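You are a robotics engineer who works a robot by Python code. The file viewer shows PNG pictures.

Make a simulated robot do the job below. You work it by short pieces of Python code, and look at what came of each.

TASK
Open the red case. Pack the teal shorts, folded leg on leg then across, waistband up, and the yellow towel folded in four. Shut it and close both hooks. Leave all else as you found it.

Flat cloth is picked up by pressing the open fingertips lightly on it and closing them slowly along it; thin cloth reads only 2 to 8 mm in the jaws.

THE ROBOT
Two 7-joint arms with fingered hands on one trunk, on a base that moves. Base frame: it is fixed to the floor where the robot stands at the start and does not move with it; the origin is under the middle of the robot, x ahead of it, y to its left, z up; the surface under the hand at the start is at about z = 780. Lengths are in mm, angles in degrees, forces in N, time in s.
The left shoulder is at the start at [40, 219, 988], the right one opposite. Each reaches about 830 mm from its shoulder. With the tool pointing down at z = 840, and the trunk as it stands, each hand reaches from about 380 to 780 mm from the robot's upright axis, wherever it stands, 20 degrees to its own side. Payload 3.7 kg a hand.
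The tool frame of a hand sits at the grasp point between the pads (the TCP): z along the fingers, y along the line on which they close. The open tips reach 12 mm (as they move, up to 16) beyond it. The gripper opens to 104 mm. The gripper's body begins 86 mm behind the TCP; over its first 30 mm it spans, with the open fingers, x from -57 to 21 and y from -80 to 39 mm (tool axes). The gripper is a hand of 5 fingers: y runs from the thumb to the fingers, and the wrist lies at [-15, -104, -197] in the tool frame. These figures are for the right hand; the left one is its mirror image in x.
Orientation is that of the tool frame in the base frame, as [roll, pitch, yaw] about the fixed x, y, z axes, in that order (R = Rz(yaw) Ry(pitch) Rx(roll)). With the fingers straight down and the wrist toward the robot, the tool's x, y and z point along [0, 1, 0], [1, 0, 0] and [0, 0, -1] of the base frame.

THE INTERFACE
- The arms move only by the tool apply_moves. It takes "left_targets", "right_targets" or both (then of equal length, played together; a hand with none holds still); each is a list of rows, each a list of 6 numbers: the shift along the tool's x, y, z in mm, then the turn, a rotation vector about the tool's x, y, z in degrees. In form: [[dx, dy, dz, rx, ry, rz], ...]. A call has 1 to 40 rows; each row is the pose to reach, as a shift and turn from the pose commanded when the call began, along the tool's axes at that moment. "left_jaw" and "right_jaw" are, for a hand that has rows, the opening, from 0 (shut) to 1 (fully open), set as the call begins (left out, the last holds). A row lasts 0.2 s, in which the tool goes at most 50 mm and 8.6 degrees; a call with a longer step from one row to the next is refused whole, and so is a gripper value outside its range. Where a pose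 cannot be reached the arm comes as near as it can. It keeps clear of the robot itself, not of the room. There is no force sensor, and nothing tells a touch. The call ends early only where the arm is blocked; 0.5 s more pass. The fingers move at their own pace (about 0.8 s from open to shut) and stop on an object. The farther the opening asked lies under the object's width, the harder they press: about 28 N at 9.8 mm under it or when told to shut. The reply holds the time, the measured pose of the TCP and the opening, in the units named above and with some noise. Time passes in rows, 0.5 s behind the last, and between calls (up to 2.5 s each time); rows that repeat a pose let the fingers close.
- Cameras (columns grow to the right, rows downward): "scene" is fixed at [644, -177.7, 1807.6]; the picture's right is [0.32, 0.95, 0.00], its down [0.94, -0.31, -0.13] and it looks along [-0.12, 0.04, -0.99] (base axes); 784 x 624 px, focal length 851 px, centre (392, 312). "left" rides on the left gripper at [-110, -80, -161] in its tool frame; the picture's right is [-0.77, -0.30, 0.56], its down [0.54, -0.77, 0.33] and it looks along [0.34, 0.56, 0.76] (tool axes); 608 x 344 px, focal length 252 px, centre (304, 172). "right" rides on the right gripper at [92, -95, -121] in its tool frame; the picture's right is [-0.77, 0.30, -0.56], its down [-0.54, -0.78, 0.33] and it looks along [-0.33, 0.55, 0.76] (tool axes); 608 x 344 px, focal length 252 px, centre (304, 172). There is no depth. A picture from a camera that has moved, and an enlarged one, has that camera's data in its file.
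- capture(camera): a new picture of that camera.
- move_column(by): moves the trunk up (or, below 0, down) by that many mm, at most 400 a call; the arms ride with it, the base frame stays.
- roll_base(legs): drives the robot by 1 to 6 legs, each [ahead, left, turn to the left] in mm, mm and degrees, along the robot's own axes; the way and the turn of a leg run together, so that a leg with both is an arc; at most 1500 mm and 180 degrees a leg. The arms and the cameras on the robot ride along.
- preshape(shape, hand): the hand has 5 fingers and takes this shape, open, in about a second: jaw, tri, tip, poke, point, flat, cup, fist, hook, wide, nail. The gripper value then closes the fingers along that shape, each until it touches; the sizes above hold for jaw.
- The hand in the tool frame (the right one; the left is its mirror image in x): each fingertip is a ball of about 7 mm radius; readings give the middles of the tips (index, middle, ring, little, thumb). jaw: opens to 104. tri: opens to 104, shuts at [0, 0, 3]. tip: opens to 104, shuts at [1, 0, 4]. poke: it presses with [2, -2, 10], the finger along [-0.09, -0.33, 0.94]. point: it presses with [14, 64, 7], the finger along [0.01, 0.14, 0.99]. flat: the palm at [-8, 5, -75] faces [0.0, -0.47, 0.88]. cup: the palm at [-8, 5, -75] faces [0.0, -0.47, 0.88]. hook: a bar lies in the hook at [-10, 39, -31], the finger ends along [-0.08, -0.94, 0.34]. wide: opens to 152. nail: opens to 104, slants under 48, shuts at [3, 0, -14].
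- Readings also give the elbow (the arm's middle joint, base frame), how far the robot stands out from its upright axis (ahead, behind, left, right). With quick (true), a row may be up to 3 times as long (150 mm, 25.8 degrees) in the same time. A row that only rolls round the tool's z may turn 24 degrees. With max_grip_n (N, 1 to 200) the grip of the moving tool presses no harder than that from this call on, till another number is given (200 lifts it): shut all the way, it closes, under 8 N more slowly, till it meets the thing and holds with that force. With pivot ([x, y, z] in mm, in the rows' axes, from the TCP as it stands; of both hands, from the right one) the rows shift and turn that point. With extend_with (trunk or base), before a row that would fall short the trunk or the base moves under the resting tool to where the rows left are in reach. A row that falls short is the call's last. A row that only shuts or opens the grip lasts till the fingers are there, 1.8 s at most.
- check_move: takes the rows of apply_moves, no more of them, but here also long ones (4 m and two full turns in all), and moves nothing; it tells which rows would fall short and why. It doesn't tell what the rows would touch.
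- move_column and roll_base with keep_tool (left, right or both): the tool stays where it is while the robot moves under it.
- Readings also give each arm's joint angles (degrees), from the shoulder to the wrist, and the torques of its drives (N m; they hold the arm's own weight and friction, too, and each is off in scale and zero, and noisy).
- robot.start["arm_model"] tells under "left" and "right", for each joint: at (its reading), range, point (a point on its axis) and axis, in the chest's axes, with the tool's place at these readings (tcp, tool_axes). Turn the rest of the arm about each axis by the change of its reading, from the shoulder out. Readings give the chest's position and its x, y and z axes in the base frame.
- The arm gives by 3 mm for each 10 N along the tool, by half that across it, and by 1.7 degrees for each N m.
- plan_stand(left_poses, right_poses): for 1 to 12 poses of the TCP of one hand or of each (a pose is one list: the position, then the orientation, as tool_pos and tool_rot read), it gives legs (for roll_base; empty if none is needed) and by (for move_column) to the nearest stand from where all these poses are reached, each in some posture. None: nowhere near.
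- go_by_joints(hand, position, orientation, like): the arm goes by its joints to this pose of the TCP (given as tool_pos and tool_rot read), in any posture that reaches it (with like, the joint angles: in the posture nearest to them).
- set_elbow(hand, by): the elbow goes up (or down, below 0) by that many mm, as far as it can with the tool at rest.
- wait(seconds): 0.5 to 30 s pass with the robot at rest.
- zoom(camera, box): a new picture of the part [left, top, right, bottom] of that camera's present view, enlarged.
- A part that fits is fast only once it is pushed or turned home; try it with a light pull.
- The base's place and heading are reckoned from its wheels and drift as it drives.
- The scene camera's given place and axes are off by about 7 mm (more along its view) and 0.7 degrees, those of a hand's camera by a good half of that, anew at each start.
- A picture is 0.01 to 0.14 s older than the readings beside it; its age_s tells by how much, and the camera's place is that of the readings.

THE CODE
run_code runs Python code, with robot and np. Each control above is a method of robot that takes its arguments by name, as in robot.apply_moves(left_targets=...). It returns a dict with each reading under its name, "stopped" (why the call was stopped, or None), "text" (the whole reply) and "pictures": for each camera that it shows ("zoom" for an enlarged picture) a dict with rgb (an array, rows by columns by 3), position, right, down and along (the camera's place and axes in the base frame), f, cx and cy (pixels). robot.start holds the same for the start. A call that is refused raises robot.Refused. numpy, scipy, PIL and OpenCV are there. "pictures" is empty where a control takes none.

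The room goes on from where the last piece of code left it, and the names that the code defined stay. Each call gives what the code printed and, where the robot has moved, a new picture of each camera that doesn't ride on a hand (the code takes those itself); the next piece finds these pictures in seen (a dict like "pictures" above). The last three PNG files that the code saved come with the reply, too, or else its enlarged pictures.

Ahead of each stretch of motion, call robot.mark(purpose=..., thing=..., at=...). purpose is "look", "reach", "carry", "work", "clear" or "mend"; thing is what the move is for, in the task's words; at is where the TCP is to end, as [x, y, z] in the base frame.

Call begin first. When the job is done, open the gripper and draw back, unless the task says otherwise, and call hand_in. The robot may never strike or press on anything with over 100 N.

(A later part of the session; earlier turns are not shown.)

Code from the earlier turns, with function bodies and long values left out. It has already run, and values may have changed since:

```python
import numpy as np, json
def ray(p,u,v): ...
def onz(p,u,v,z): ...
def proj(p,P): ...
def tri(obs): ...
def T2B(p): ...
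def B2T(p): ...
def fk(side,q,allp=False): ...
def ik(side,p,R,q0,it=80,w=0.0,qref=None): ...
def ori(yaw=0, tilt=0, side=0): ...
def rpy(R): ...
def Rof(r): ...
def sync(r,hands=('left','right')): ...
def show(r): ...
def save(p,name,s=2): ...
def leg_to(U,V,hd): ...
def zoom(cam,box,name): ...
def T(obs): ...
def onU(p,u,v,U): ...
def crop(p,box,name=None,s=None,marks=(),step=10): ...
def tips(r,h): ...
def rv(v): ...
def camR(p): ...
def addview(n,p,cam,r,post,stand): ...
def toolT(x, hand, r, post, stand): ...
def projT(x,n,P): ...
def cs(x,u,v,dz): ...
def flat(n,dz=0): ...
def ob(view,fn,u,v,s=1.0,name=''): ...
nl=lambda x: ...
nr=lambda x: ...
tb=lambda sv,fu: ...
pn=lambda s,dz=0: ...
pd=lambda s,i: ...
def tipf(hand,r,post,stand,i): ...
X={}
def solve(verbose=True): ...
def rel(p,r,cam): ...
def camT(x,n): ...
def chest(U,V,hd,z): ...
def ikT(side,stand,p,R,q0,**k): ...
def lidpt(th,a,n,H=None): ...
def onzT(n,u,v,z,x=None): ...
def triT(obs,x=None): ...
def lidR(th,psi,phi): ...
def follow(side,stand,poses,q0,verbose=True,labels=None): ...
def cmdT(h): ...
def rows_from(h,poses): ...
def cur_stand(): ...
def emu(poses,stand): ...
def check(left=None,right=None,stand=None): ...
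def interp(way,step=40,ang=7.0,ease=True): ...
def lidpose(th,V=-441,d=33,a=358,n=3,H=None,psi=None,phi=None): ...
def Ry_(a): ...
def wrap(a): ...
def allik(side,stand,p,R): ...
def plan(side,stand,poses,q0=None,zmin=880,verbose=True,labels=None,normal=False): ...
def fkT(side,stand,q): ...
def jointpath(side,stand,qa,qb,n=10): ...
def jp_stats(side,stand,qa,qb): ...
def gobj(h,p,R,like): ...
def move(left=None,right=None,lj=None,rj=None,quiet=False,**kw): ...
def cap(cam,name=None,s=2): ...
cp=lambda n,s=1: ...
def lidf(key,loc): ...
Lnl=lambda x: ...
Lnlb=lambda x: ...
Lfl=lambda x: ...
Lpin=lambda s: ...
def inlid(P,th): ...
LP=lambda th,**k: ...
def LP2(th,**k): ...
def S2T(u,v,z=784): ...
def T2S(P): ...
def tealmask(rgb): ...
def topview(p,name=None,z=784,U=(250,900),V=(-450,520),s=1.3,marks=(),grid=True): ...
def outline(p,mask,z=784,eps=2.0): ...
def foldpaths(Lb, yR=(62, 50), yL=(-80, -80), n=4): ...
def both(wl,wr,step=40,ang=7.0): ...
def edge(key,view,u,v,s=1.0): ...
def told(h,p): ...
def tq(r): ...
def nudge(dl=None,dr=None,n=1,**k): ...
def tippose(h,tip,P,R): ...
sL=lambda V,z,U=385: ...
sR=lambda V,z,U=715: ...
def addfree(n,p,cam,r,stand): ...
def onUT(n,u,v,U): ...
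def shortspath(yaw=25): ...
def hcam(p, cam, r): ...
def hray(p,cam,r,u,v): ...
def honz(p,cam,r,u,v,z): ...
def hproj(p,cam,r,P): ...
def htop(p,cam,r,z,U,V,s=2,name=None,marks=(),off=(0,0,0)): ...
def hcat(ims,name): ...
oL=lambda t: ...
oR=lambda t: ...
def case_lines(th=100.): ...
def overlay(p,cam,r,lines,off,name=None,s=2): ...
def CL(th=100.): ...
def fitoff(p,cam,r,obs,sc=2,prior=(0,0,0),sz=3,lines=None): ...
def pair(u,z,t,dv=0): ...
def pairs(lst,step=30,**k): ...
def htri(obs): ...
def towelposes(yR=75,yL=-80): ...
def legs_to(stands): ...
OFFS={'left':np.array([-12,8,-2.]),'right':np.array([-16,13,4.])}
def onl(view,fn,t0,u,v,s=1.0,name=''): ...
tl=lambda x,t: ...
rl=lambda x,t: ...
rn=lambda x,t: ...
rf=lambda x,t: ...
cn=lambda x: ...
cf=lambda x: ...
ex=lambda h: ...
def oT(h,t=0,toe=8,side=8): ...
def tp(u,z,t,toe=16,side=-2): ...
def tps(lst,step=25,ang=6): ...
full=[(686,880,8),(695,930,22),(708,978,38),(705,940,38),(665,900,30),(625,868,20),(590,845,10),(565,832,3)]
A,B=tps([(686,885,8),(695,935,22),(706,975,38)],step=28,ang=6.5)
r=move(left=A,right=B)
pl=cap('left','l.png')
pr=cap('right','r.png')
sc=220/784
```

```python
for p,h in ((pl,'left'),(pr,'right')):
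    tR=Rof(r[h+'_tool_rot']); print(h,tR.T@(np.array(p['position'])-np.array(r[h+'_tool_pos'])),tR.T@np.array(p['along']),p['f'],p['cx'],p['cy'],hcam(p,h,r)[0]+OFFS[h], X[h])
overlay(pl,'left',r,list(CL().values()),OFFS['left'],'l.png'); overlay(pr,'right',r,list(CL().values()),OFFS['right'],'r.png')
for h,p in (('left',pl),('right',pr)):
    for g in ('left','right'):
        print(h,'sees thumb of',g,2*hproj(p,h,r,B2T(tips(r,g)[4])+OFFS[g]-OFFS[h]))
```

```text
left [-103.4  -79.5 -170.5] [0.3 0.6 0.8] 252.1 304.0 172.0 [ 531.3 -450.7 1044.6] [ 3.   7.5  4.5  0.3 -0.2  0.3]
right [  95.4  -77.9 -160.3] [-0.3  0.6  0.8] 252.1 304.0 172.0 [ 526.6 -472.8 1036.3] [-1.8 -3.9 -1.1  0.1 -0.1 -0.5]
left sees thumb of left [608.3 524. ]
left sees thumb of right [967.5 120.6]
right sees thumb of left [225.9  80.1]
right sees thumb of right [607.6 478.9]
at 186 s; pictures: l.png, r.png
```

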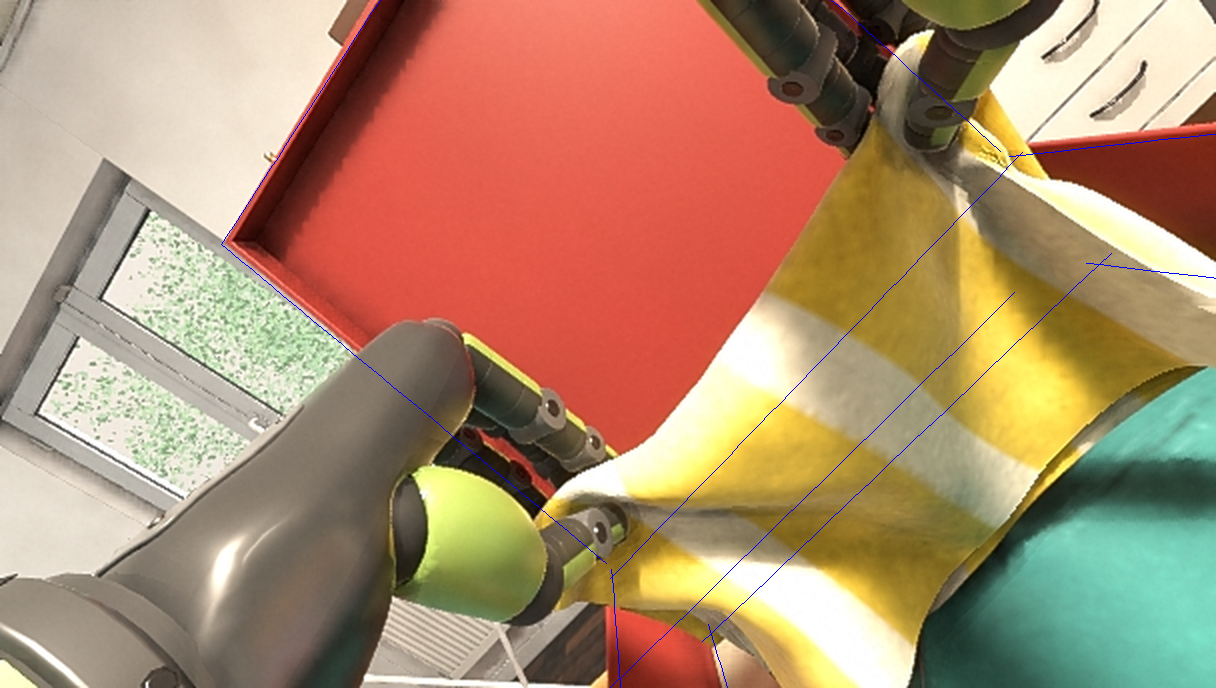

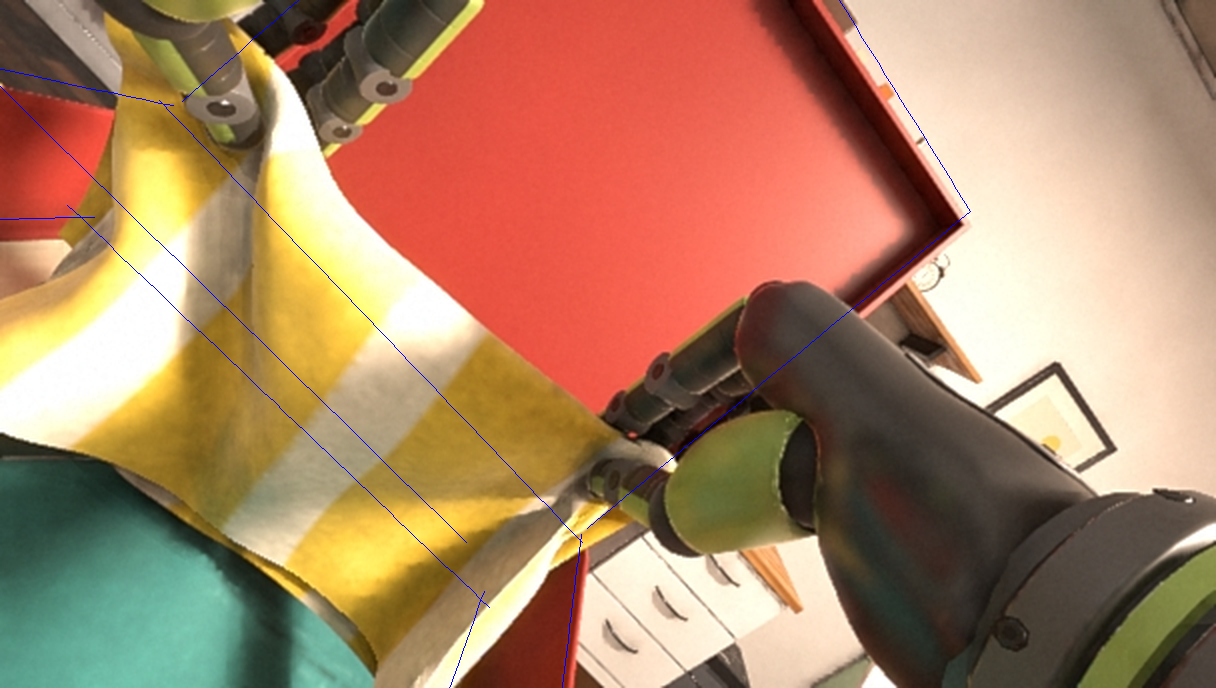

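```python
A,B=tps([(746,968,42),(742,944,42),(718,938,39),(680,920,33),(645,895,27)],step=18,ang=5); print(len(A))
c=check(left=A,right=B)
if 'every' in c['text']:
    r=move(left=A,right=B)
    pl=cap('left','l.png'); pr=cap('right','r.png'); zoom('scene',[0,340,220,560],'z1.png')
```

```text
11
every row is in reach
left fingertips at the last pose, as now bent (base frame): [[491.0, -583.0, 894.0], [498.0, -568.0, 895.0], [506.0, -552.0, 901.0], [508.0, -539.0, 915.0], [477.0, -567.0, 888.0]]
right fingertips at the last pose, as now bent (base frame): [[442.0, -734.0, 889.0], [440.0, -754.0, 893.0], [431.0, -767.0, 896.0], [424.0, -780.0, 910.0], [424.0, -740.0, 885.0]]
t 188.3 stopped: None | base [-78.5, -411.8, -6.7] T [  49.  -416.3] chest z 1213.6
  left T [ 639.3 -401.8  896.3] rpyT [154.2  -9.1  75.2] w 0.0 q [ 66.6   9.8 -93.7  83.7   3.5 -55.3  72.9] elbowT [ 327.9 -105.4 1087.9]
  right T [ 633.8 -575.9  891.1] rpyT [154.3   8.6 102.3] w 0.0 q [ 49.5  59.1 -77.2 111.7  -3.5 -54.   77.1] elbowT [ 313.8 -855.4 1101. ]
   err left [-1.2 -2.8  0.3] w 0.0
   err right [-1.2 -1.9 -0.4] w 0.0
at 188 s; pictures: scene, l.png, r.png, z1.png
```

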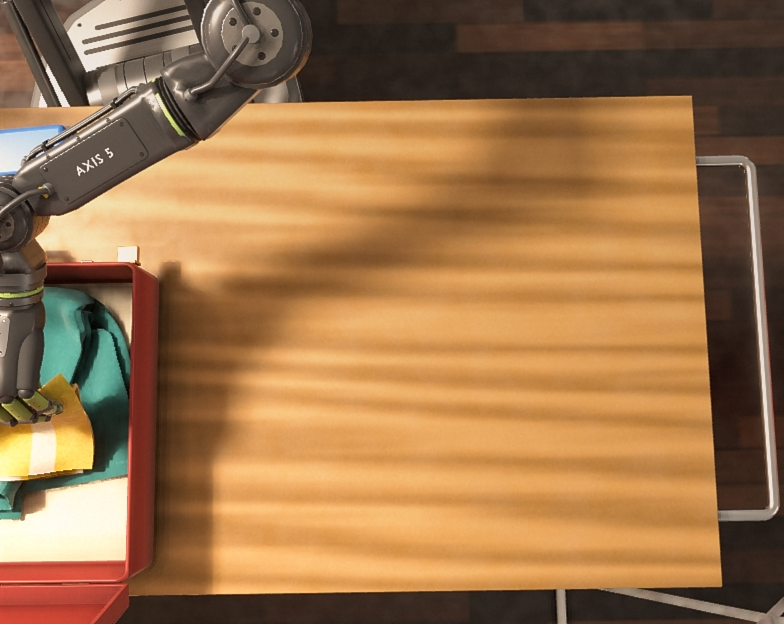

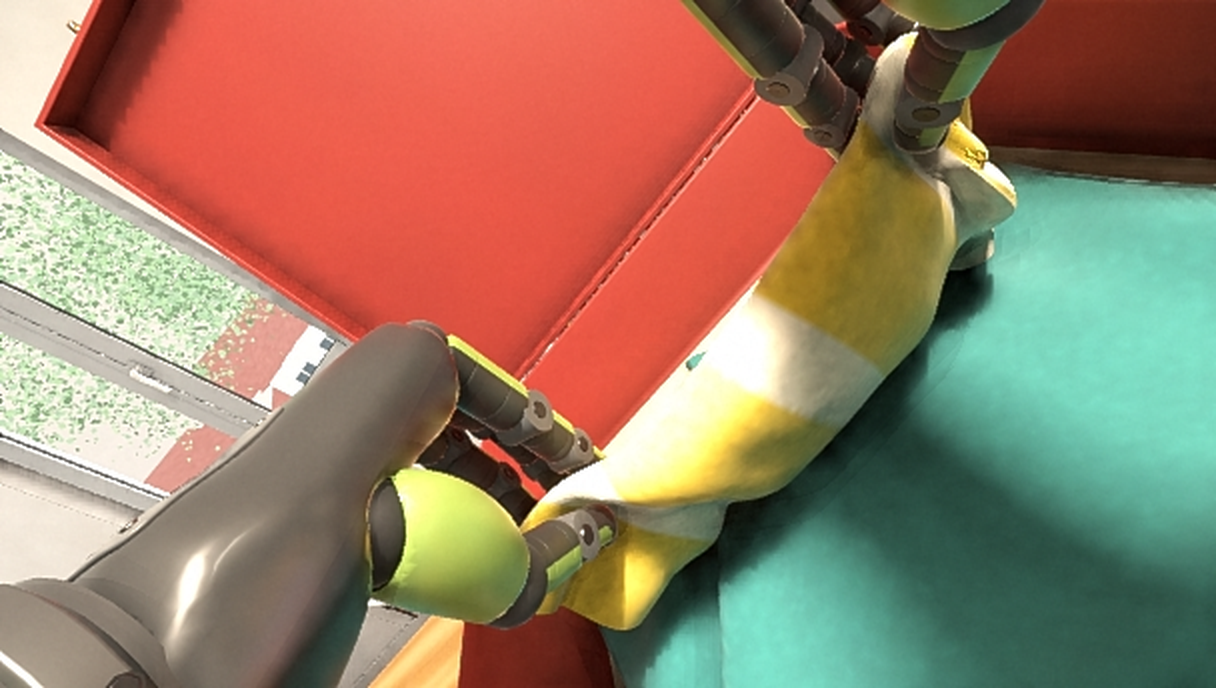

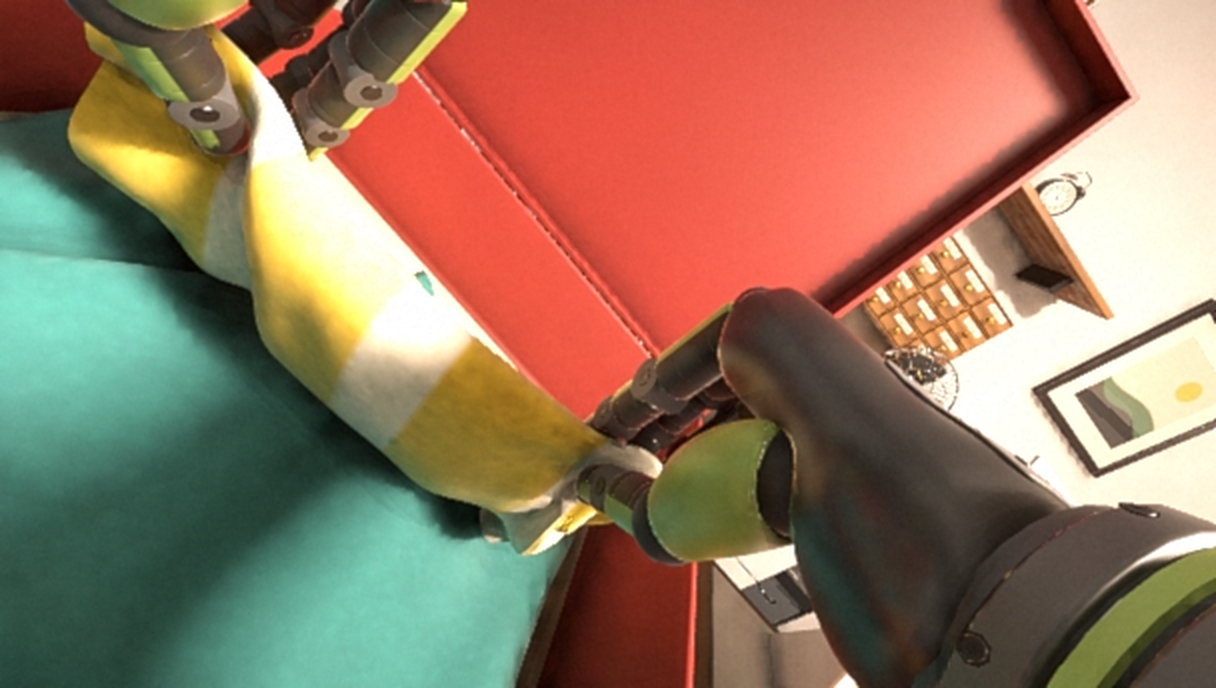

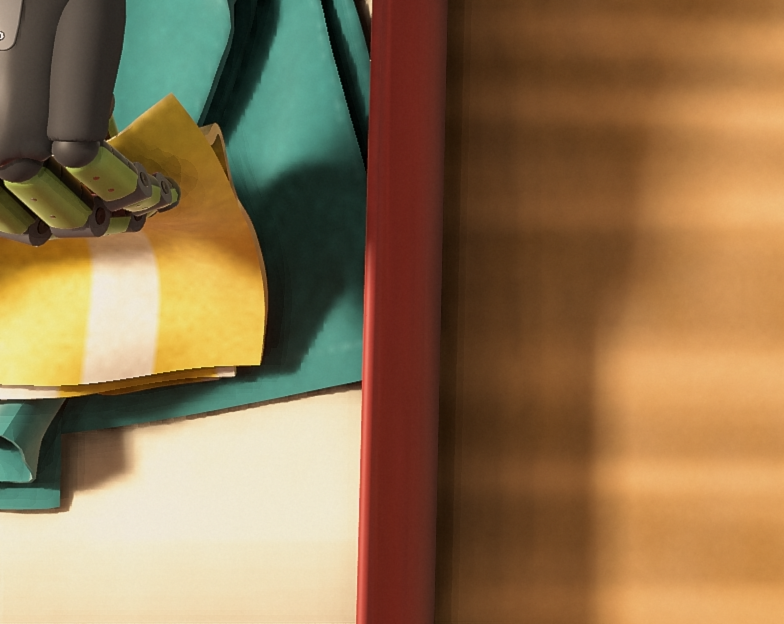

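```python
A,B=tps([(607,866,18),(582,847,9),(563,835,1)],step=18,ang=5); print(len(A))
c=check(left=A,right=B)
if 'every' in c['text']:
    r=move(left=A,right=B)
    pl=cap('left','l.png'); pr=cap('right','r.png'); zoom('scene',[0,260,260,480],'z1.png')
```

```text
8
every row is in reach
left fingertips at the last pose, as now bent (base frame): [[410.0, -557.0, 832.0], [419.0, -543.0, 832.0], [429.0, -527.0, 837.0], [437.0, -517.0, 850.0], [397.0, -542.0, 834.0]]
right fingertips at the last pose, as now bent (base frame): [[362.0, -709.0, 826.0], [361.0, -729.0, 828.0], [354.0, -743.0, 832.0], [353.0, -758.0, 846.0], [344.0, -715.0, 829.0]]
t 190.7 stopped: None | base [-78.4, -411.8, -6.7] T [  49.1 -416.3] chest z 1215.4
  left T [ 557.6 -402.1  836.4] rpyT [179.3  -2.3  72.8] w 0.0 q [ 67.   10.1 -94.2  85.3  33.3 -60.3  61.7] elbowT [ 327.5 -104.1 1091. ]
  right T [ 552.1 -576.1  832.5] rpyT [179.3   2.  104.6] w 0.0 q [ 53.   60.3 -81.8 113.4  27.  -56.7  65.8] elbowT [ 315.7 -858.7 1113. ]
   err left [-0.9 -3.1  0.4] w 0.0
   err right [-0.9 -2.1  1. ] w 0.0
at 191 s; pictures: scene, l.png, r.png, z1.png
```

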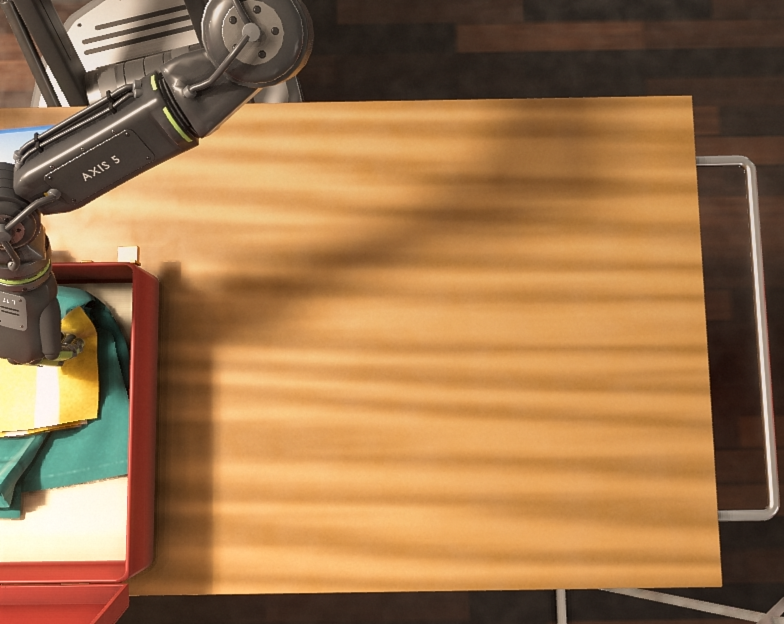

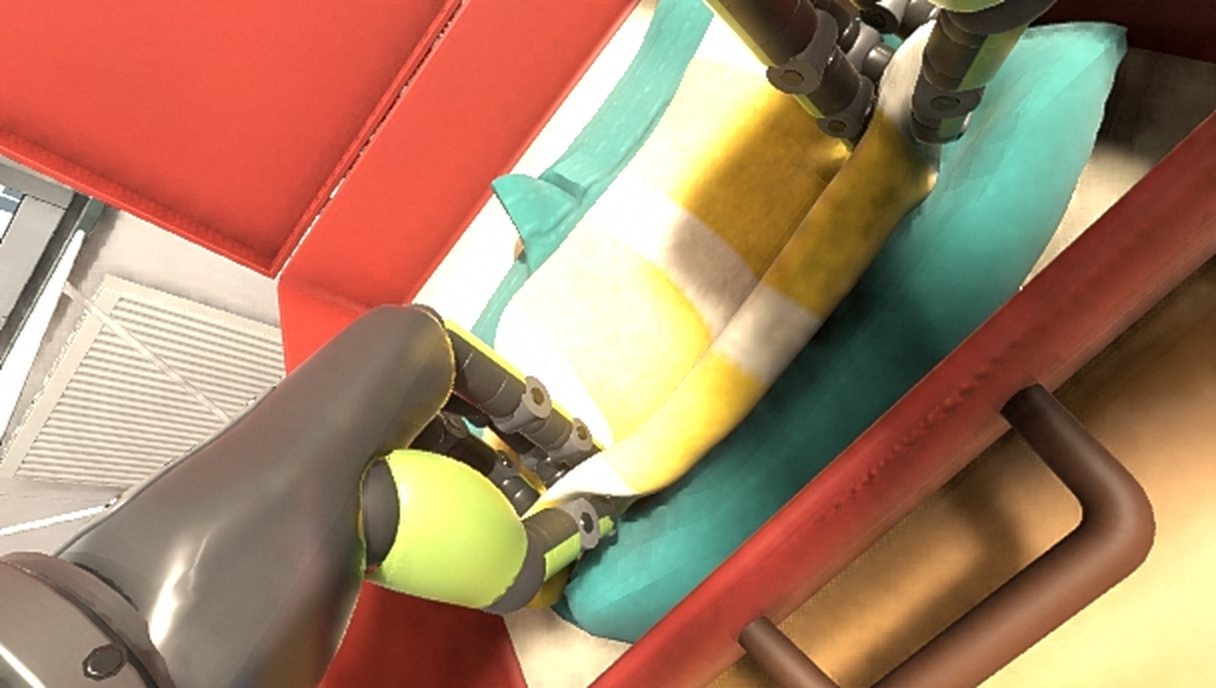

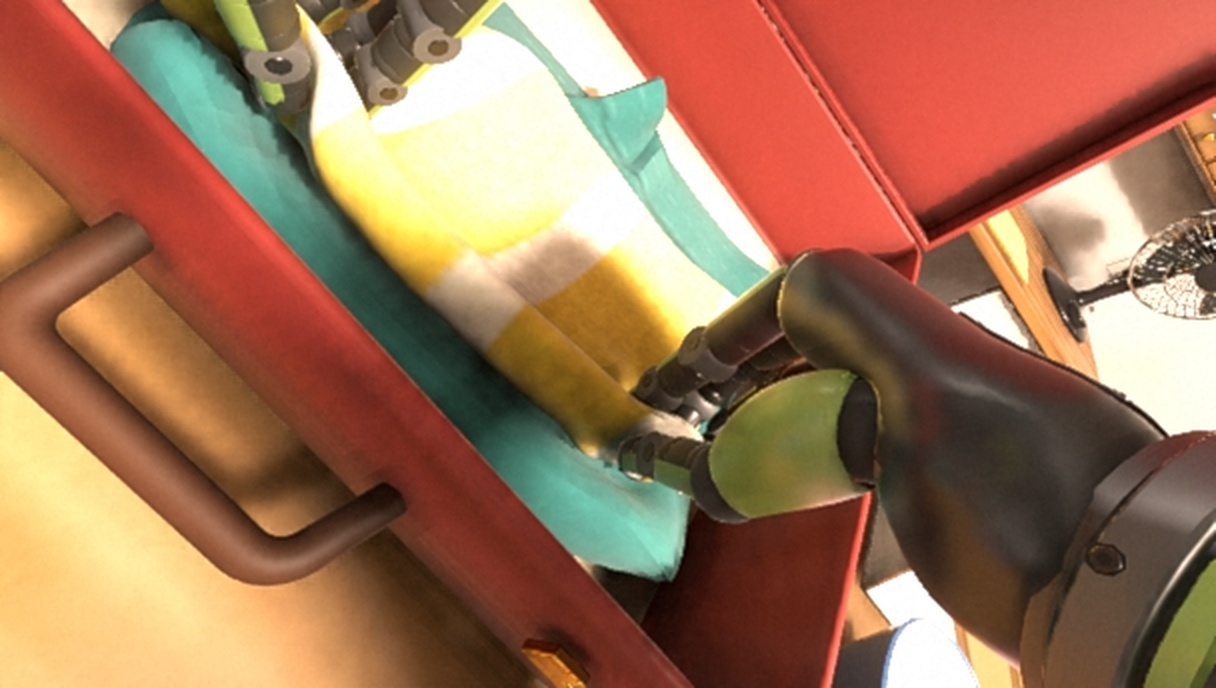

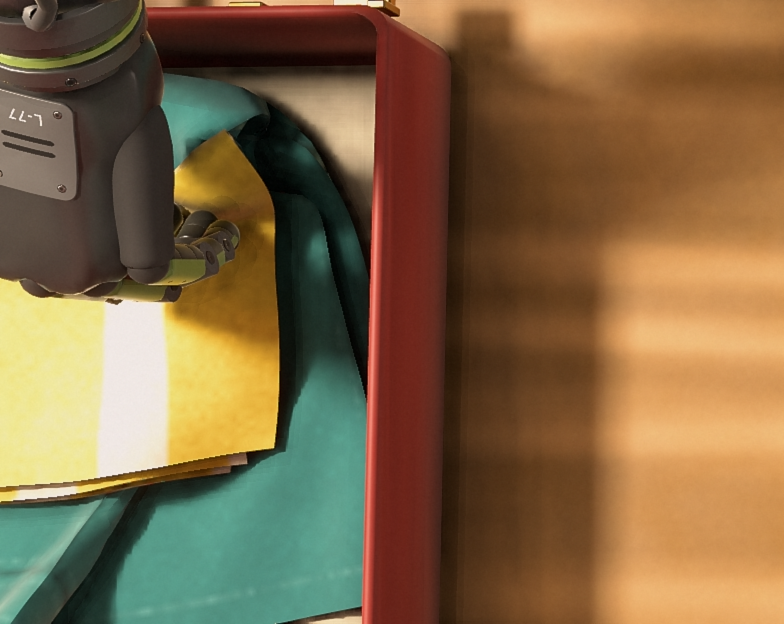

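```python
robot.mark(purpose='clear',thing='yellow towel',at=[float(v) for v in T2B(tp(570,965,0)[1][0])])
W=[tp(*x) for x in [(563,836,1),(563,838,1),(562,841,1),(560,848,1),(558,864,1),(558,890,1),(562,920,1),(567,948,0),(570,965,0)]]
r=move(left=[w[0] for w in W],right=[w[1] for w in W],lj=0.4,rj=0.4)
pl=cap('left','l.png'); pr=cap('right','r.png'); 
im=htop(pr,'right',r,822,(470,850),(-650,-250),s=2,off=OFFS['right']); im2=htop(pl,'left',r,822,(470,850),(-650,-250),s=2,off=OFFS['left']); hcat([im2,im],'t.png')
```

```text
t 193.6 stopped: None | base [-78.5, -411.8, -6.7] T [  49.  -416.3] chest z 1214.2
  left T [ 564.7 -400.6  966.5] rpyT [-179.7   -2.1   72.8] w 42.0 q [ 79.6  11.3 -86.3  92.2  48.5 -71.9  56.6] elbowT [ 345.9  -93.3 1159.8]
  right T [ 559.  -575.4  962. ] rpyT [-179.6    1.9  104.8] w 42.6 q [ 68.4  64.3 -75.3 121.4  48.6 -70.   56.2] elbowT [ 322.4 -869.4 1163. ]
   err left [-0.8 -1.6  0.5] w 42.0
   err right [-1.  -1.4  0.5] w 42.6
at 194 s; pictures: scene, l.png, r.png, t.png
```

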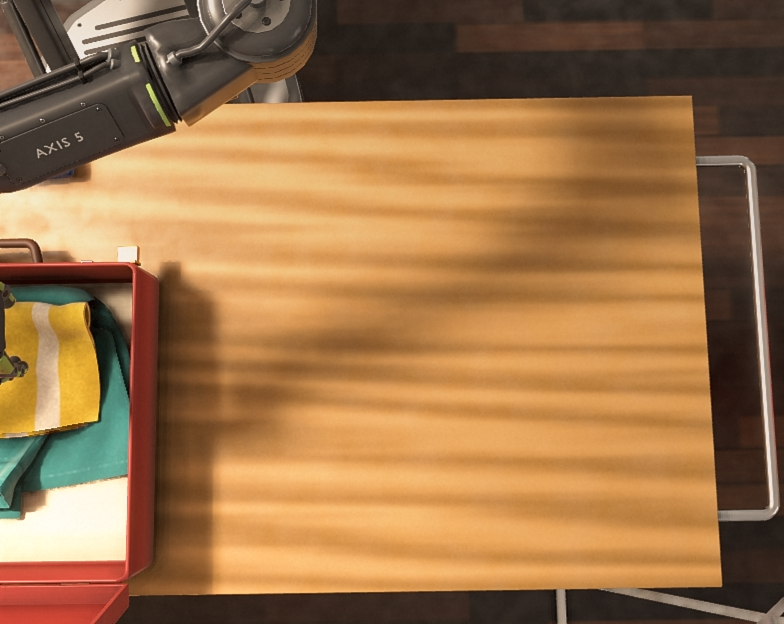

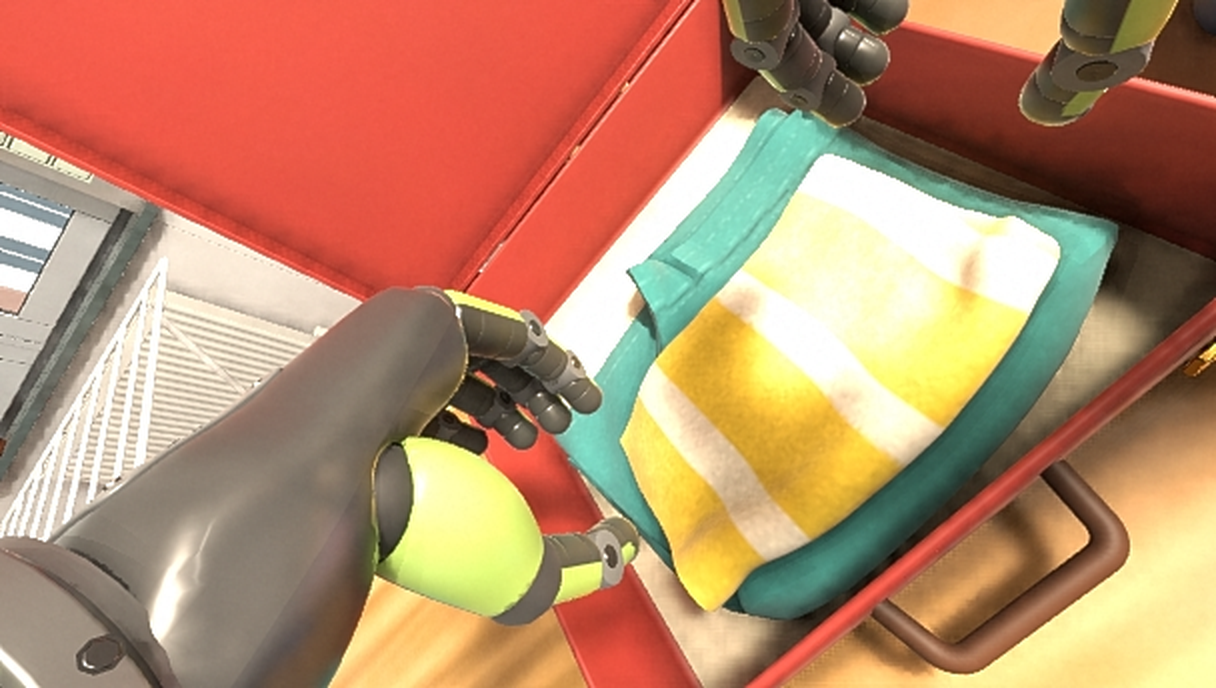

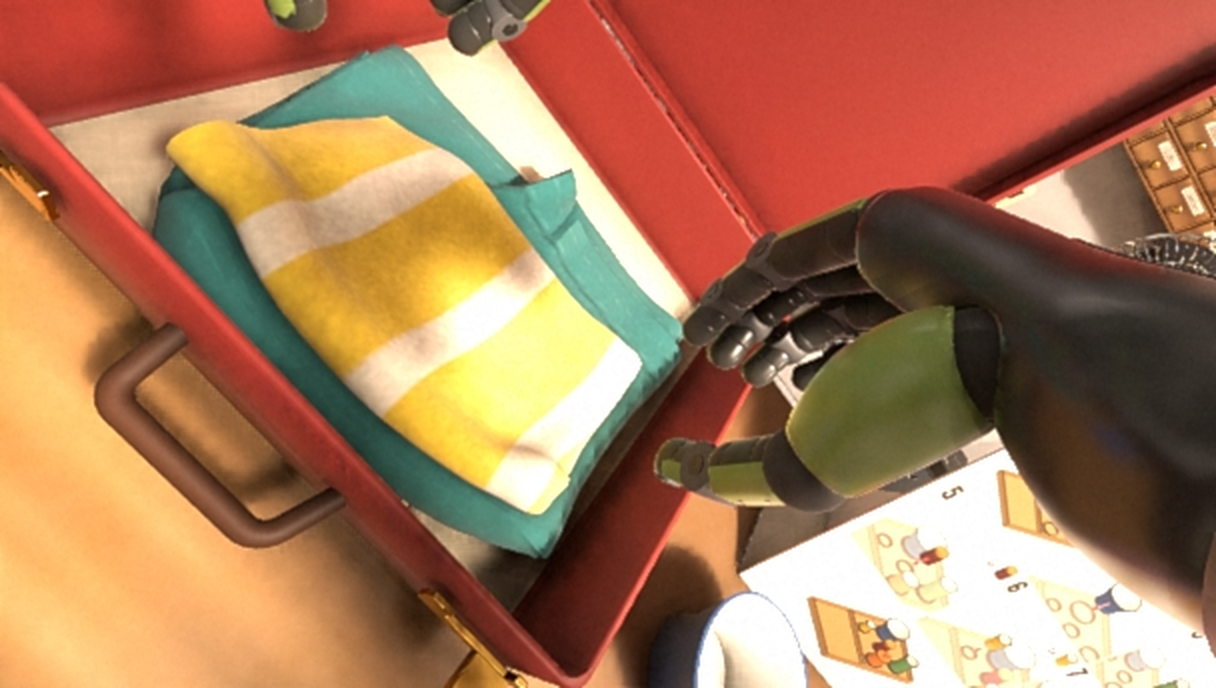

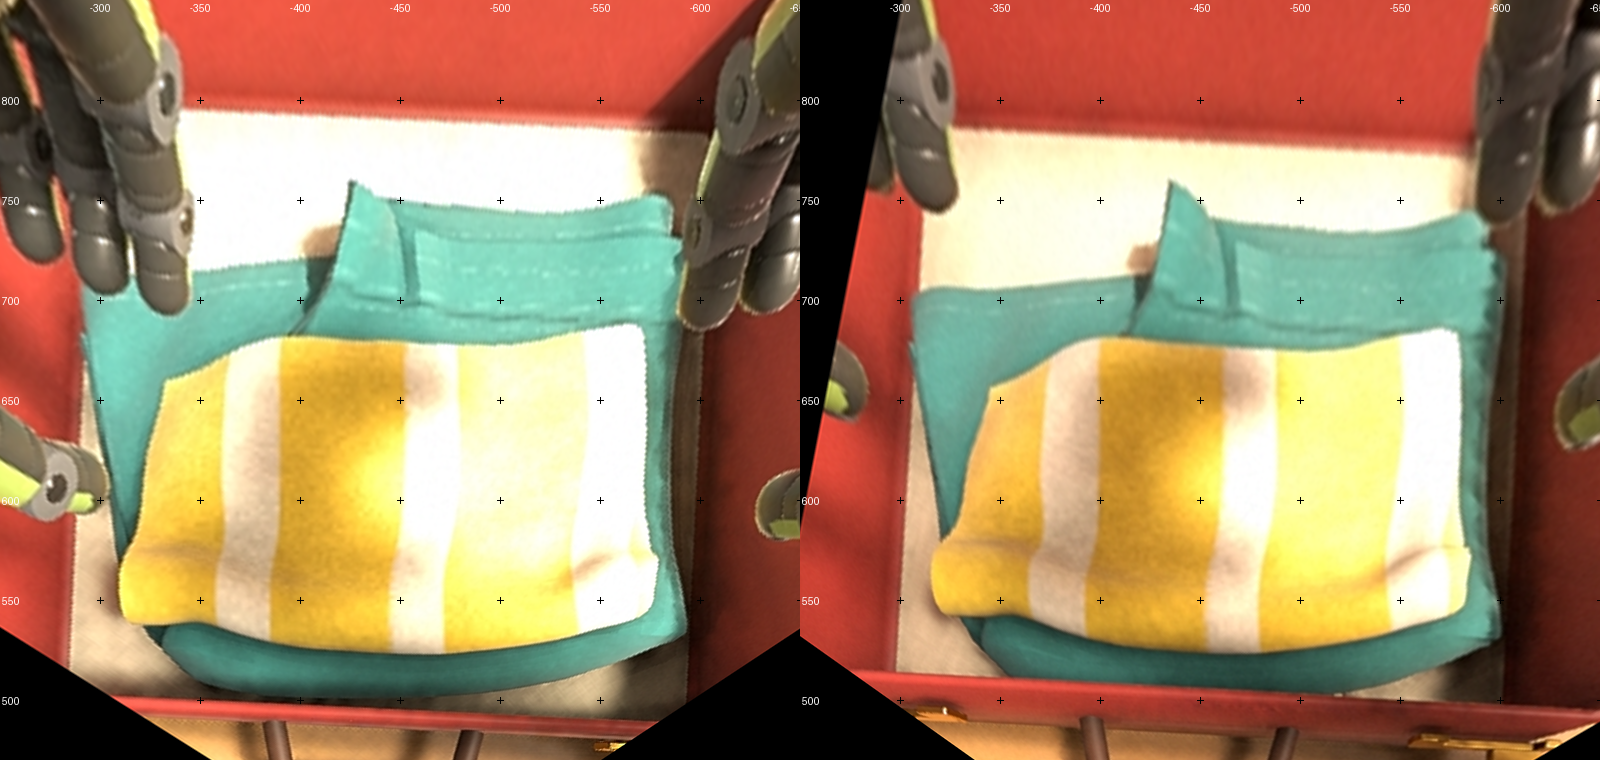

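```python
HT=(833.3,873.)
def LT(th,psi,phi,a=361.5,n=6.4,d=33.5,V=None):
    V=(-448-4.3*(1-np.cos(np.radians(th)))) if V is None else V
    return lidpose(th,V=V,d=d,a=a,n=n,H=HT,psi=psi,phi=phi)
ths=[100,90,80,70,60,50,40,30,20,10,0]
res=[]
import itertools,time
t0=time.time()
for (p100,p0),(f100,f0) in itertools.product([(25,30),(35,40),(40,50),(30,50),(45,45)],[(-15,33),(-20,40)]):
    P=[LT(th,np.interp(th,[0,100],[p0,p100]),np.interp(th,[0,30,60,100],[f0,12,-8,f100])) for th in ths]
    pre=LT(100,p100,f100,a=395); P=[pre]+P
    for U,V,hd,z in itertools.product([55],[-420,-370,-320,-270],[20,30,40,50],[1170,1225]):
        o=plan('right',(U,V,hd,z),P,normal=True,verbose=False)
        if o is not None: res.append((round(o['margin']),round(o['jump']),(p100,p0),(f100,f0),(U,V,hd,z)))
res.sort(key=lambda x:-x[0]); print(time.time()-t0,len(res))
for x in res[:30]: print(x)
```

```text
0.48044514656066895 38
(20, 32, (40, 50), (-20, 40), (55, -270, 40, 1225))
(19, 31, (45, 45), (-20, 40), (55, -270, 40, 1225))
(18, 34, (30, 50), (-20, 40), (55, -270, 40, 1225))
(14, 30, (40, 50), (-20, 40), (55, -270, 50, 1225))
(13, 40, (40, 50), (-15, 33), (55, -270, 50, 1225))
(13, 38, (40, 50), (-20, 40), (55, -320, 30, 1225))
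(13, 42, (30, 50), (-15, 33), (55, -270, 50, 1225))
(12, 33, (35, 40), (-20, 40), (55, -270, 40, 1225))
(12, 39, (40, 50), (-20, 40), (55, -270, 50, 1170))
(12, 33, (30, 50), (-20, 40), (55, -270, 50, 1225))
(12, 36, (45, 45), (-20, 40), (55, -320, 30, 1225))
(11, 36, (40, 50), (-15, 33), (55, -320, 50, 1225))
(10, 37, (40, 50), (-15, 33), (55, -320, 40, 1225))
(10, 30, (40, 50), (-20, 40), (55, -320, 40, 1225))
(10, 30, (40, 50), (-20, 40), (55, -320, 50, 1225))
(10, 40, (30, 50), (-20, 40), (55, -270, 50, 1170))
(9, 36, (45, 45), (-15, 33), (55, -320, 40, 1225))
(9, 29, (45, 45), (-20, 40), (55, -320, 40, 1225))
(7, 32, (40, 50), (-20, 40), (55, -320, 50, 1170))
(7, 36, (45, 45), (-15, 33), (55, -270, 50, 1225))
(7, 32, (45, 45), (-20, 40), (55, -320, 50, 1225))
(6, 36, (40, 50), (-20, 40), (55, -370, 30, 1225))
(6, 38, (30, 50), (-15, 33), (55, -320, 50, 1225))
(6, 33, (30, 50), (-20, 40), (55, -320, 50, 1225))
(6, 29, (45, 45), (-20, 40), (55, -270, 50, 1225))
(5, 32, (30, 50), (-20, 40), (55, -320, 40, 1225))
(4, 37, (45, 45), (-15, 33), (55, -320, 50, 1225))
(4, 34, (45, 45), (-20, 40), (55, -370, 30, 1225))
(3, 34, (40, 50), (-20, 40), (55, -320, 40, 1170))
(3, 39, (45, 45), (-15, 33), (55, -320, 50, 1170))
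at 194 s; pictures: none, as the robot has not moved
```

```python
PIV=(114.4,-62.5)
def hookpose(h,ang,u=-15,psi=25,tilt=62,rad=45.7,tip=(0,-52,2.5),dv=0,dz=0):
    s=-1 if h=='right' else 1
    P=cs(X,u,s*(PIV[0]+rad*np.cos(np.radians(ang))+dv),PIV[1]+rad*np.sin(np.radians(ang))+dz)
    R=rv([0,0,X['case'][2]])@ori(-s*psi,tilt)
    return P-R@np.array(tip),R
print('first stand')
for hd in (24,28,32,36):
  for psi in (20,30,40):
    out=[]
    for thl in (80,70,60,50):
        P=[LT(100,psi,-15,a=395)]+[LT(th,psi,np.interp(th,[0,30,60,100],[33,12,-6,-15])) for th in range(100,thl-1,-10)]
        o=plan('right',(55,-399,hd,1214),P,normal=True,verbose=False); out.append(None if o is None else round(o['margin']))
    print(hd,psi,out)
print('second stand')
res=[]
for U,V,hd,z in itertools.product([0,-40,-80,-120],[-440,-400,-360],[0,10,20,30],[1214]):
    m=[]
    for thl in (70,60,50):
        P=[LT(th,30,np.interp(th,[0,30,60,100],[33,12,-6,-15])) for th in range(thl,-1,-10)]
        o=plan('right',(U,V,hd,z),P,normal=True,verbose=False); m.append(-1 if o is None else round(o['margin']))
    hk=[]
    for h in ('left','right'):
        P=[hookpose(h,-24,u=-50)]+[hookpose(h,a) for a in (-24,20,70)]
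        o=plan(h,(U,V,hd,z),P,normal=True,verbose=False); hk.append(-1 if o is None else round(o['margin']))
    res.append((min(hk+[m[2]]),m,hk,(U,V,hd,z)))
res.sort(key=lambda x:-x[0])
for x in res[:22]: print(x)
```

```text
first stand
24 20 [None, None, None, None]
24 30 [None, None, None, None]
24 40 [None, None, None, None]
28 20 [None, None, None, None]
28 30 [None, None, None, None]
28 40 [None, None, None, None]
32 20 [None, None, None, None]
32 30 [None, None, None, None]
32 40 [None, None, None, None]
36 20 [None, None, None, None]
36 30 [None, None, None, None]
36 40 [23, 23, 22, 3]
second stand
(26, [23, 23, 26], [27, 26], (0, -440, 0, 1214))
(25, [34, 26, 27], [25, 26], (0, -400, 0, 1214))
(25, [26, 25, 25], [26, 25], (0, -360, 10, 1214))
(25, [22, 16, 25], [26, 26], (-80, -360, 0, 1214))
(24, [29, 31, 26], [24, 28], (0, -440, 10, 1214))
(24, [40, 24, 24], [27, 29], (0, -360, 0, 1214))
(24, [33, 37, 24], [29, 25], (-40, -440, 10, 1214))
(24, [31, 31, 24], [26, 25], (-40, -440, 20, 1214))
(24, [36, 23, 24], [26, 25], (-40, -400, 0, 1214))
(24, [40, 24, 25], [24, 28], (-40, -400, 10, 1214))
(24, [28, 24, 27], [24, 27], (-40, -400, 20, 1214))
(24, [22, 23, 24], [24, 28], (-40, -360, 0, 1214))
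(24, [39, 24, 26], [24, 25], (-40, -360, 10, 1214))
(24, [-1, 33, 24], [28, 28], (-120, -440, 0, 1214))
(23, [23, 31, 25], [23, 23], (-40, -440, 0, 1214))
(23, [-1, 23, 23], [31, 31], (-80, -440, 0, 1214))
(23, [22, 20, 25], [24, 23], (-80, -400, 0, 1214))
(23, [40, 22, 23], [25, 27], (-80, -400, 10, 1214))
(23, [22, 22, 23], [23, 24], (-80, -360, 10, 1214))
(23, [-1, 25, 25], [25, 23], (-120, -440, 10, 1214))
(23, [21, 19, 23], [23, 26], (-120, -400, 10, 1214))
(22, [27, 23, 23], [28, 22], (0, -400, 10, 1214))
at 194 s; pictures: none, as the robot has not moved
```

```python
S1=(55,-392,39,1214); S2=(-40,-425,19,1214)
def ride(pose,s0,s1):
    c0,R0_=chest(*s0); c1,R1_=chest(*s1); return (c1+R1_@R0_.T@(pose[0]-c0),R1_@R0_.T@pose[1])
st_true=(cur_stand()[0]+8,cur_stand()[1]+17,cur_stand()[2]+1.3,1214)
now={h:(cmdT(h)[0]+OFFS[h],rv([0,0,1.3])@cmdT(h)[1]) for h in ('left','right')}
psiF=lambda th:np.interp(th,[0,40,100],[28,30,36]); phiF=lambda th:np.interp(th,[0,30,60,100],[33,10,-6,-15])
def lidc(P,th):  # point -> (a, V, n)
    t=np.radians(th); x,z=P[0]-HT[0],P[2]-HT[1]; return np.round([-x*np.cos(t)+z*np.sin(t),P[1],x*np.sin(t)+z*np.cos(t)],1)
def tipsat(pose,d): 
    return [pose[0]+pose[1]@np.array(t) for t in ([6,d/2,4],[-11,d/2,4],[-27,d/2+1,0],[-42,d/2+3,-12],[0,-d/2,3])]
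p0=ride(now['right'],st_true,S1)
look=LT(100,32,-38,a=372,n=-110,d=56,V=-470); over=LT(100,35,-28,a=392,n=-14,d=56,V=-462); cage=LT(100,36,-15,a=362,n=-5,d=56); cage2=LT(100,36,-15)
for nm,p,d in (('look',look,56),('over',over,56),('cage',cage,56),('cage2',cage2,33.5)):
    print(nm,np.round(p[0]),np.round(rpy(p[1])),[list(lidc(t,100)) for t in tipsat(p,d)])
P=interp([p0,look,over,cage2],60,12)+[LT(th,psiF(th),phiF(th)) for th in (90,80,70,62)]
o=plan('right',S1,P,normal=True,q0=np.array(r['right_joint angles']))
print('stand 2')
P=[LT(th,psiF(th),phiF(th)) for th in (66,55,45,35,25,15,5,0)]+[hookpose('right',-24,u=-50)]+[hookpose('right',a) for a in (-24,20,70)]
o2=plan('right',S2,P,normal=True,q0=o['Q'][-1] if o else None)
```

```text
look [ 812. -481. 1272.] [154. -31.  84.] [[np.float64(404.1), np.float64(-483.0), np.float64(-65.6)], [np.float64(395.1), np.float64(-497.4), np.float64(-65.6)], [np.float64(389.8), np.float64(-513.0), np.float64(-67.2)], [np.float64(390.9), np.float64(-531.3), np.float64(-73.1)], [np.float64(372.3), np.float64(-470.2), np.float64(-110.3)]]
over [ 913. -471. 1271.] [164. -34.  83.] [[np.float64(416.6), np.float64(-471.9), np.float64(35.7)], [np.float64(406.9), np.float64(-485.8), np.float64(35.7)], [np.float64(401.0), np.float64(-501.2), np.float64(34.7)], [np.float64(401.8), np.float64(-520.1), np.float64(30.8)], [np.float64(392.4), np.float64(-462.3), np.float64(-14.2)]]
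cage [ 918. -459. 1234.] [177. -35.  83.] [[np.float64(376.9), np.float64(-456.4), np.float64(49.2)], [np.float64(366.9), np.float64(-470.2), np.float64(49.2)], [np.float64(360.8), np.float64(-485.5), np.float64(49.2)], [np.float64(361.8), np.float64(-504.8), np.float64(48.0)], [np.float64(362.4), np.float64(-453.3), np.float64(-5.1)]]
cage2 [ 919. -458. 1231.] [177. -35.  83.] [[np.float64(371.7), np.float64(-453.0), np.float64(38.9)], [np.float64(361.7), np.float64(-466.8), np.float64(38.9)], [np.float64(355.6), np.float64(-482.1), np.float64(38.8)], [np.float64(356.6), np.float64(-501.4), np.float64(37.6)], [np.float64(361.9), np.float64(-453.3), np.float64(6.3)]]
   0 [ 592. -307.  986.] [ 66.  68. -69. 122.  49. -70.  57.] mg 40 el [ 502. -681. 1165.] wr [ 514. -388. 1180.]
   1 [ 625. -333. 1029.] [ 61.  74. -58. 123.  51. -70.  59.] mg 40 el [ 487. -709. 1173.] wr [ 529. -421. 1211.]
   2 [ 658. -359. 1071.] [ 55.  78. -46. 122.  52. -69.  61.] mg 40 el [ 474. -729. 1181.] wr [ 544. -450. 1240.]
   3 [ 691. -385. 1114.] [ 50.  81. -36. 119.  52. -69.  64.] mg 40 el [ 464. -742. 1188.] wr [ 558. -476. 1269.]
   4 [ 723. -410. 1156.] [ 50.  82. -30. 115.  52. -69.  67.] mg 40 el [ 459. -749. 1195.] wr [ 574. -499. 1297.]
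   5 [ 756. -436. 1199.] [ 47.  80. -21. 110.  50. -72.  68.] mg 40 el [ 463. -743. 1188.] wr [ 591. -517. 1326.]
   6 [ 789. -462. 1241.] [ 50.  74. -14. 103.  44. -78.  67.] mg 37 el [ 478. -722. 1172.] wr [ 609. -533. 1354.]
   7 [ 829. -479. 1272.] [ 60.  67. -14.  92.  39. -80.  62.] mg 35 el [ 499. -686. 1167.] wr [ 644. -544. 1379.]
   8 [ 889. -474. 1271.] [ 73.  55. -13.  69.  35. -78.  45.] mg 37 el [ 527. -622. 1178.] wr [ 717. -552. 1391.]
   9 [ 916. -464. 1249.] [ 83.  48. -11.  48.  34. -77.  32.] mg 38 el [ 537. -581. 1209.] wr [ 770. -561. 1387.]
   10 [ 919. -458. 1231.] [ 88.  44.  -7.  37.  31. -78.  25.] mg 37 el [ 539. -565. 1228.] wr [ 790. -566. 1379.]
   11 [ 855. -456. 1240.] [ 65.  47.   6.  74.  35. -88.  34.] mg 27 el [ 527. -592. 1142.] wr [ 710. -566. 1370.]
   12 [ 791. -455. 1238.] [ 49.  46.  18.  98.  35. -92.  37.] mg 23 el [ 505. -606. 1087.] wr [ 631. -565. 1349.]
   13 [ 729. -454. 1225.] [ 35.  42.  28. 118.  34. -92.  37.] mg 23 el [ 474. -614. 1037.] wr [ 556. -565. 1314.]
   14 [ 681. -453. 1207.] [ 24.  37.  34. 132.  33. -90.  36.] mg 24 el [ 439. -618.  996.] wr [ 501. -564. 1278.]
stand 2
   0 [ 705. -454. 1217.] [ 58.  21.  -5.  87.  24. -68.  32.] mg 40 el [ 352. -639. 1074.] wr [ 528. -564. 1297.]
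   1 [ 643. -452. 1185.] [ 45.  35. -16. 107.  24. -61.  48.] mg 40 el [ 315. -720. 1043.] wr [ 459. -565. 1246.]
   2 [ 592. -451. 1147.] [ 36.  47. -24. 119.  14. -53.  63.] mg 40 el [ 280. -784. 1045.] wr [ 407. -566. 1195.]
   3 [ 550. -449. 1100.] [ 27.  55. -32. 127.  -6. -48.  80.] mg 34 el [ 248. -823. 1052.] wr [ 362. -566. 1136.]
   4 [ 516. -448. 1047.] [ 21.  58. -41. 129. -29. -46.  94.] mg 31 el [ 227. -842. 1054.] wr [ 329. -567. 1074.]
   5 [ 493. -447.  988.] [ 16.  58. -50. 125. -49. -47. 104.] mg 37 el [ 213. -844. 1043.] wr [ 305. -567. 1013.]
   6 [ 480. -446.  927.] [ 17.  55. -61. 117. -65. -51. 113.] mg 40 el [ 212. -834. 1031.] wr [ 291. -564.  948.]
   7 [ 477. -445.  895.] [ 20.  54. -69. 112. -71. -55. 118.] mg 40 el [ 221. -825. 1028.] wr [ 288. -563.  915.]
   8 [ 450. -596.  863.] [ 13.  69. -78. 104. -89. -72. 146.] mg 26 el [ 194. -881. 1088.] wr [ 253. -701.  863.]
   9 [ 485. -596.  863.] [ 15.  68. -74. 100. -89. -67. 149.] mg 23 el [ 200. -876. 1083.] wr [ 288. -702.  863.]
   10 [ 485. -598.  897.] [ 14.  72. -71. 107. -86. -65. 146.] mg 26 el [ 196. -888. 1106.] wr [ 288. -703.  898.]
   11 [ 485. -570.  925.] [ 16.  73. -70. 113. -81. -63. 139.] mg 33 el [ 201. -887. 1109.] wr [ 288. -676.  925.]
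at 194 s; pictures: none, as the robot has not moved
```

```python
robot.mark(purpose='reach',thing='lid of the red case',at=[float(v) for v in T2B(cage2[0]-OFFS['right'])])
leg=leg_to(S1[0]-8-2,S1[1]-17,S1[2]-1.3); print(leg)
r=robot.roll_base(legs=[leg]); show(r); sync(r)
pl=cap('left'); pr=cap('right'); L=CL()
overlay(pl,'left',r,list(L.values()),(4,28,0),'l.png'); overlay(pr,'right',r,list(L.values()),(6,28,3),'r.png')
```

```text
[-0.6024626108675505, 8.402842906529619, 26.900000000000002]
t 195.5 stopped: None | base [-78.7, -397.1, 19.4] T [  44.4 -402.4] chest z 1214.2
  left T [ 501.3 -167.   966.6] rpyT [-179.7   -2.2   99.1] w 42.0 q [ 79.6  11.2 -86.3  92.2  48.5 -71.9  56.6] elbowT [ 169.2   12.5 1159.1]
  right T [ 574.1 -326.   961.9] rpyT [-179.6    1.8  131.2] w 42.6 q [ 68.4  64.4 -75.3 121.4  48.6 -69.9  56.2] elbowT [ 492.3 -693.1 1163.1]
at 196 s; pictures: scene, l.png, r.png
```

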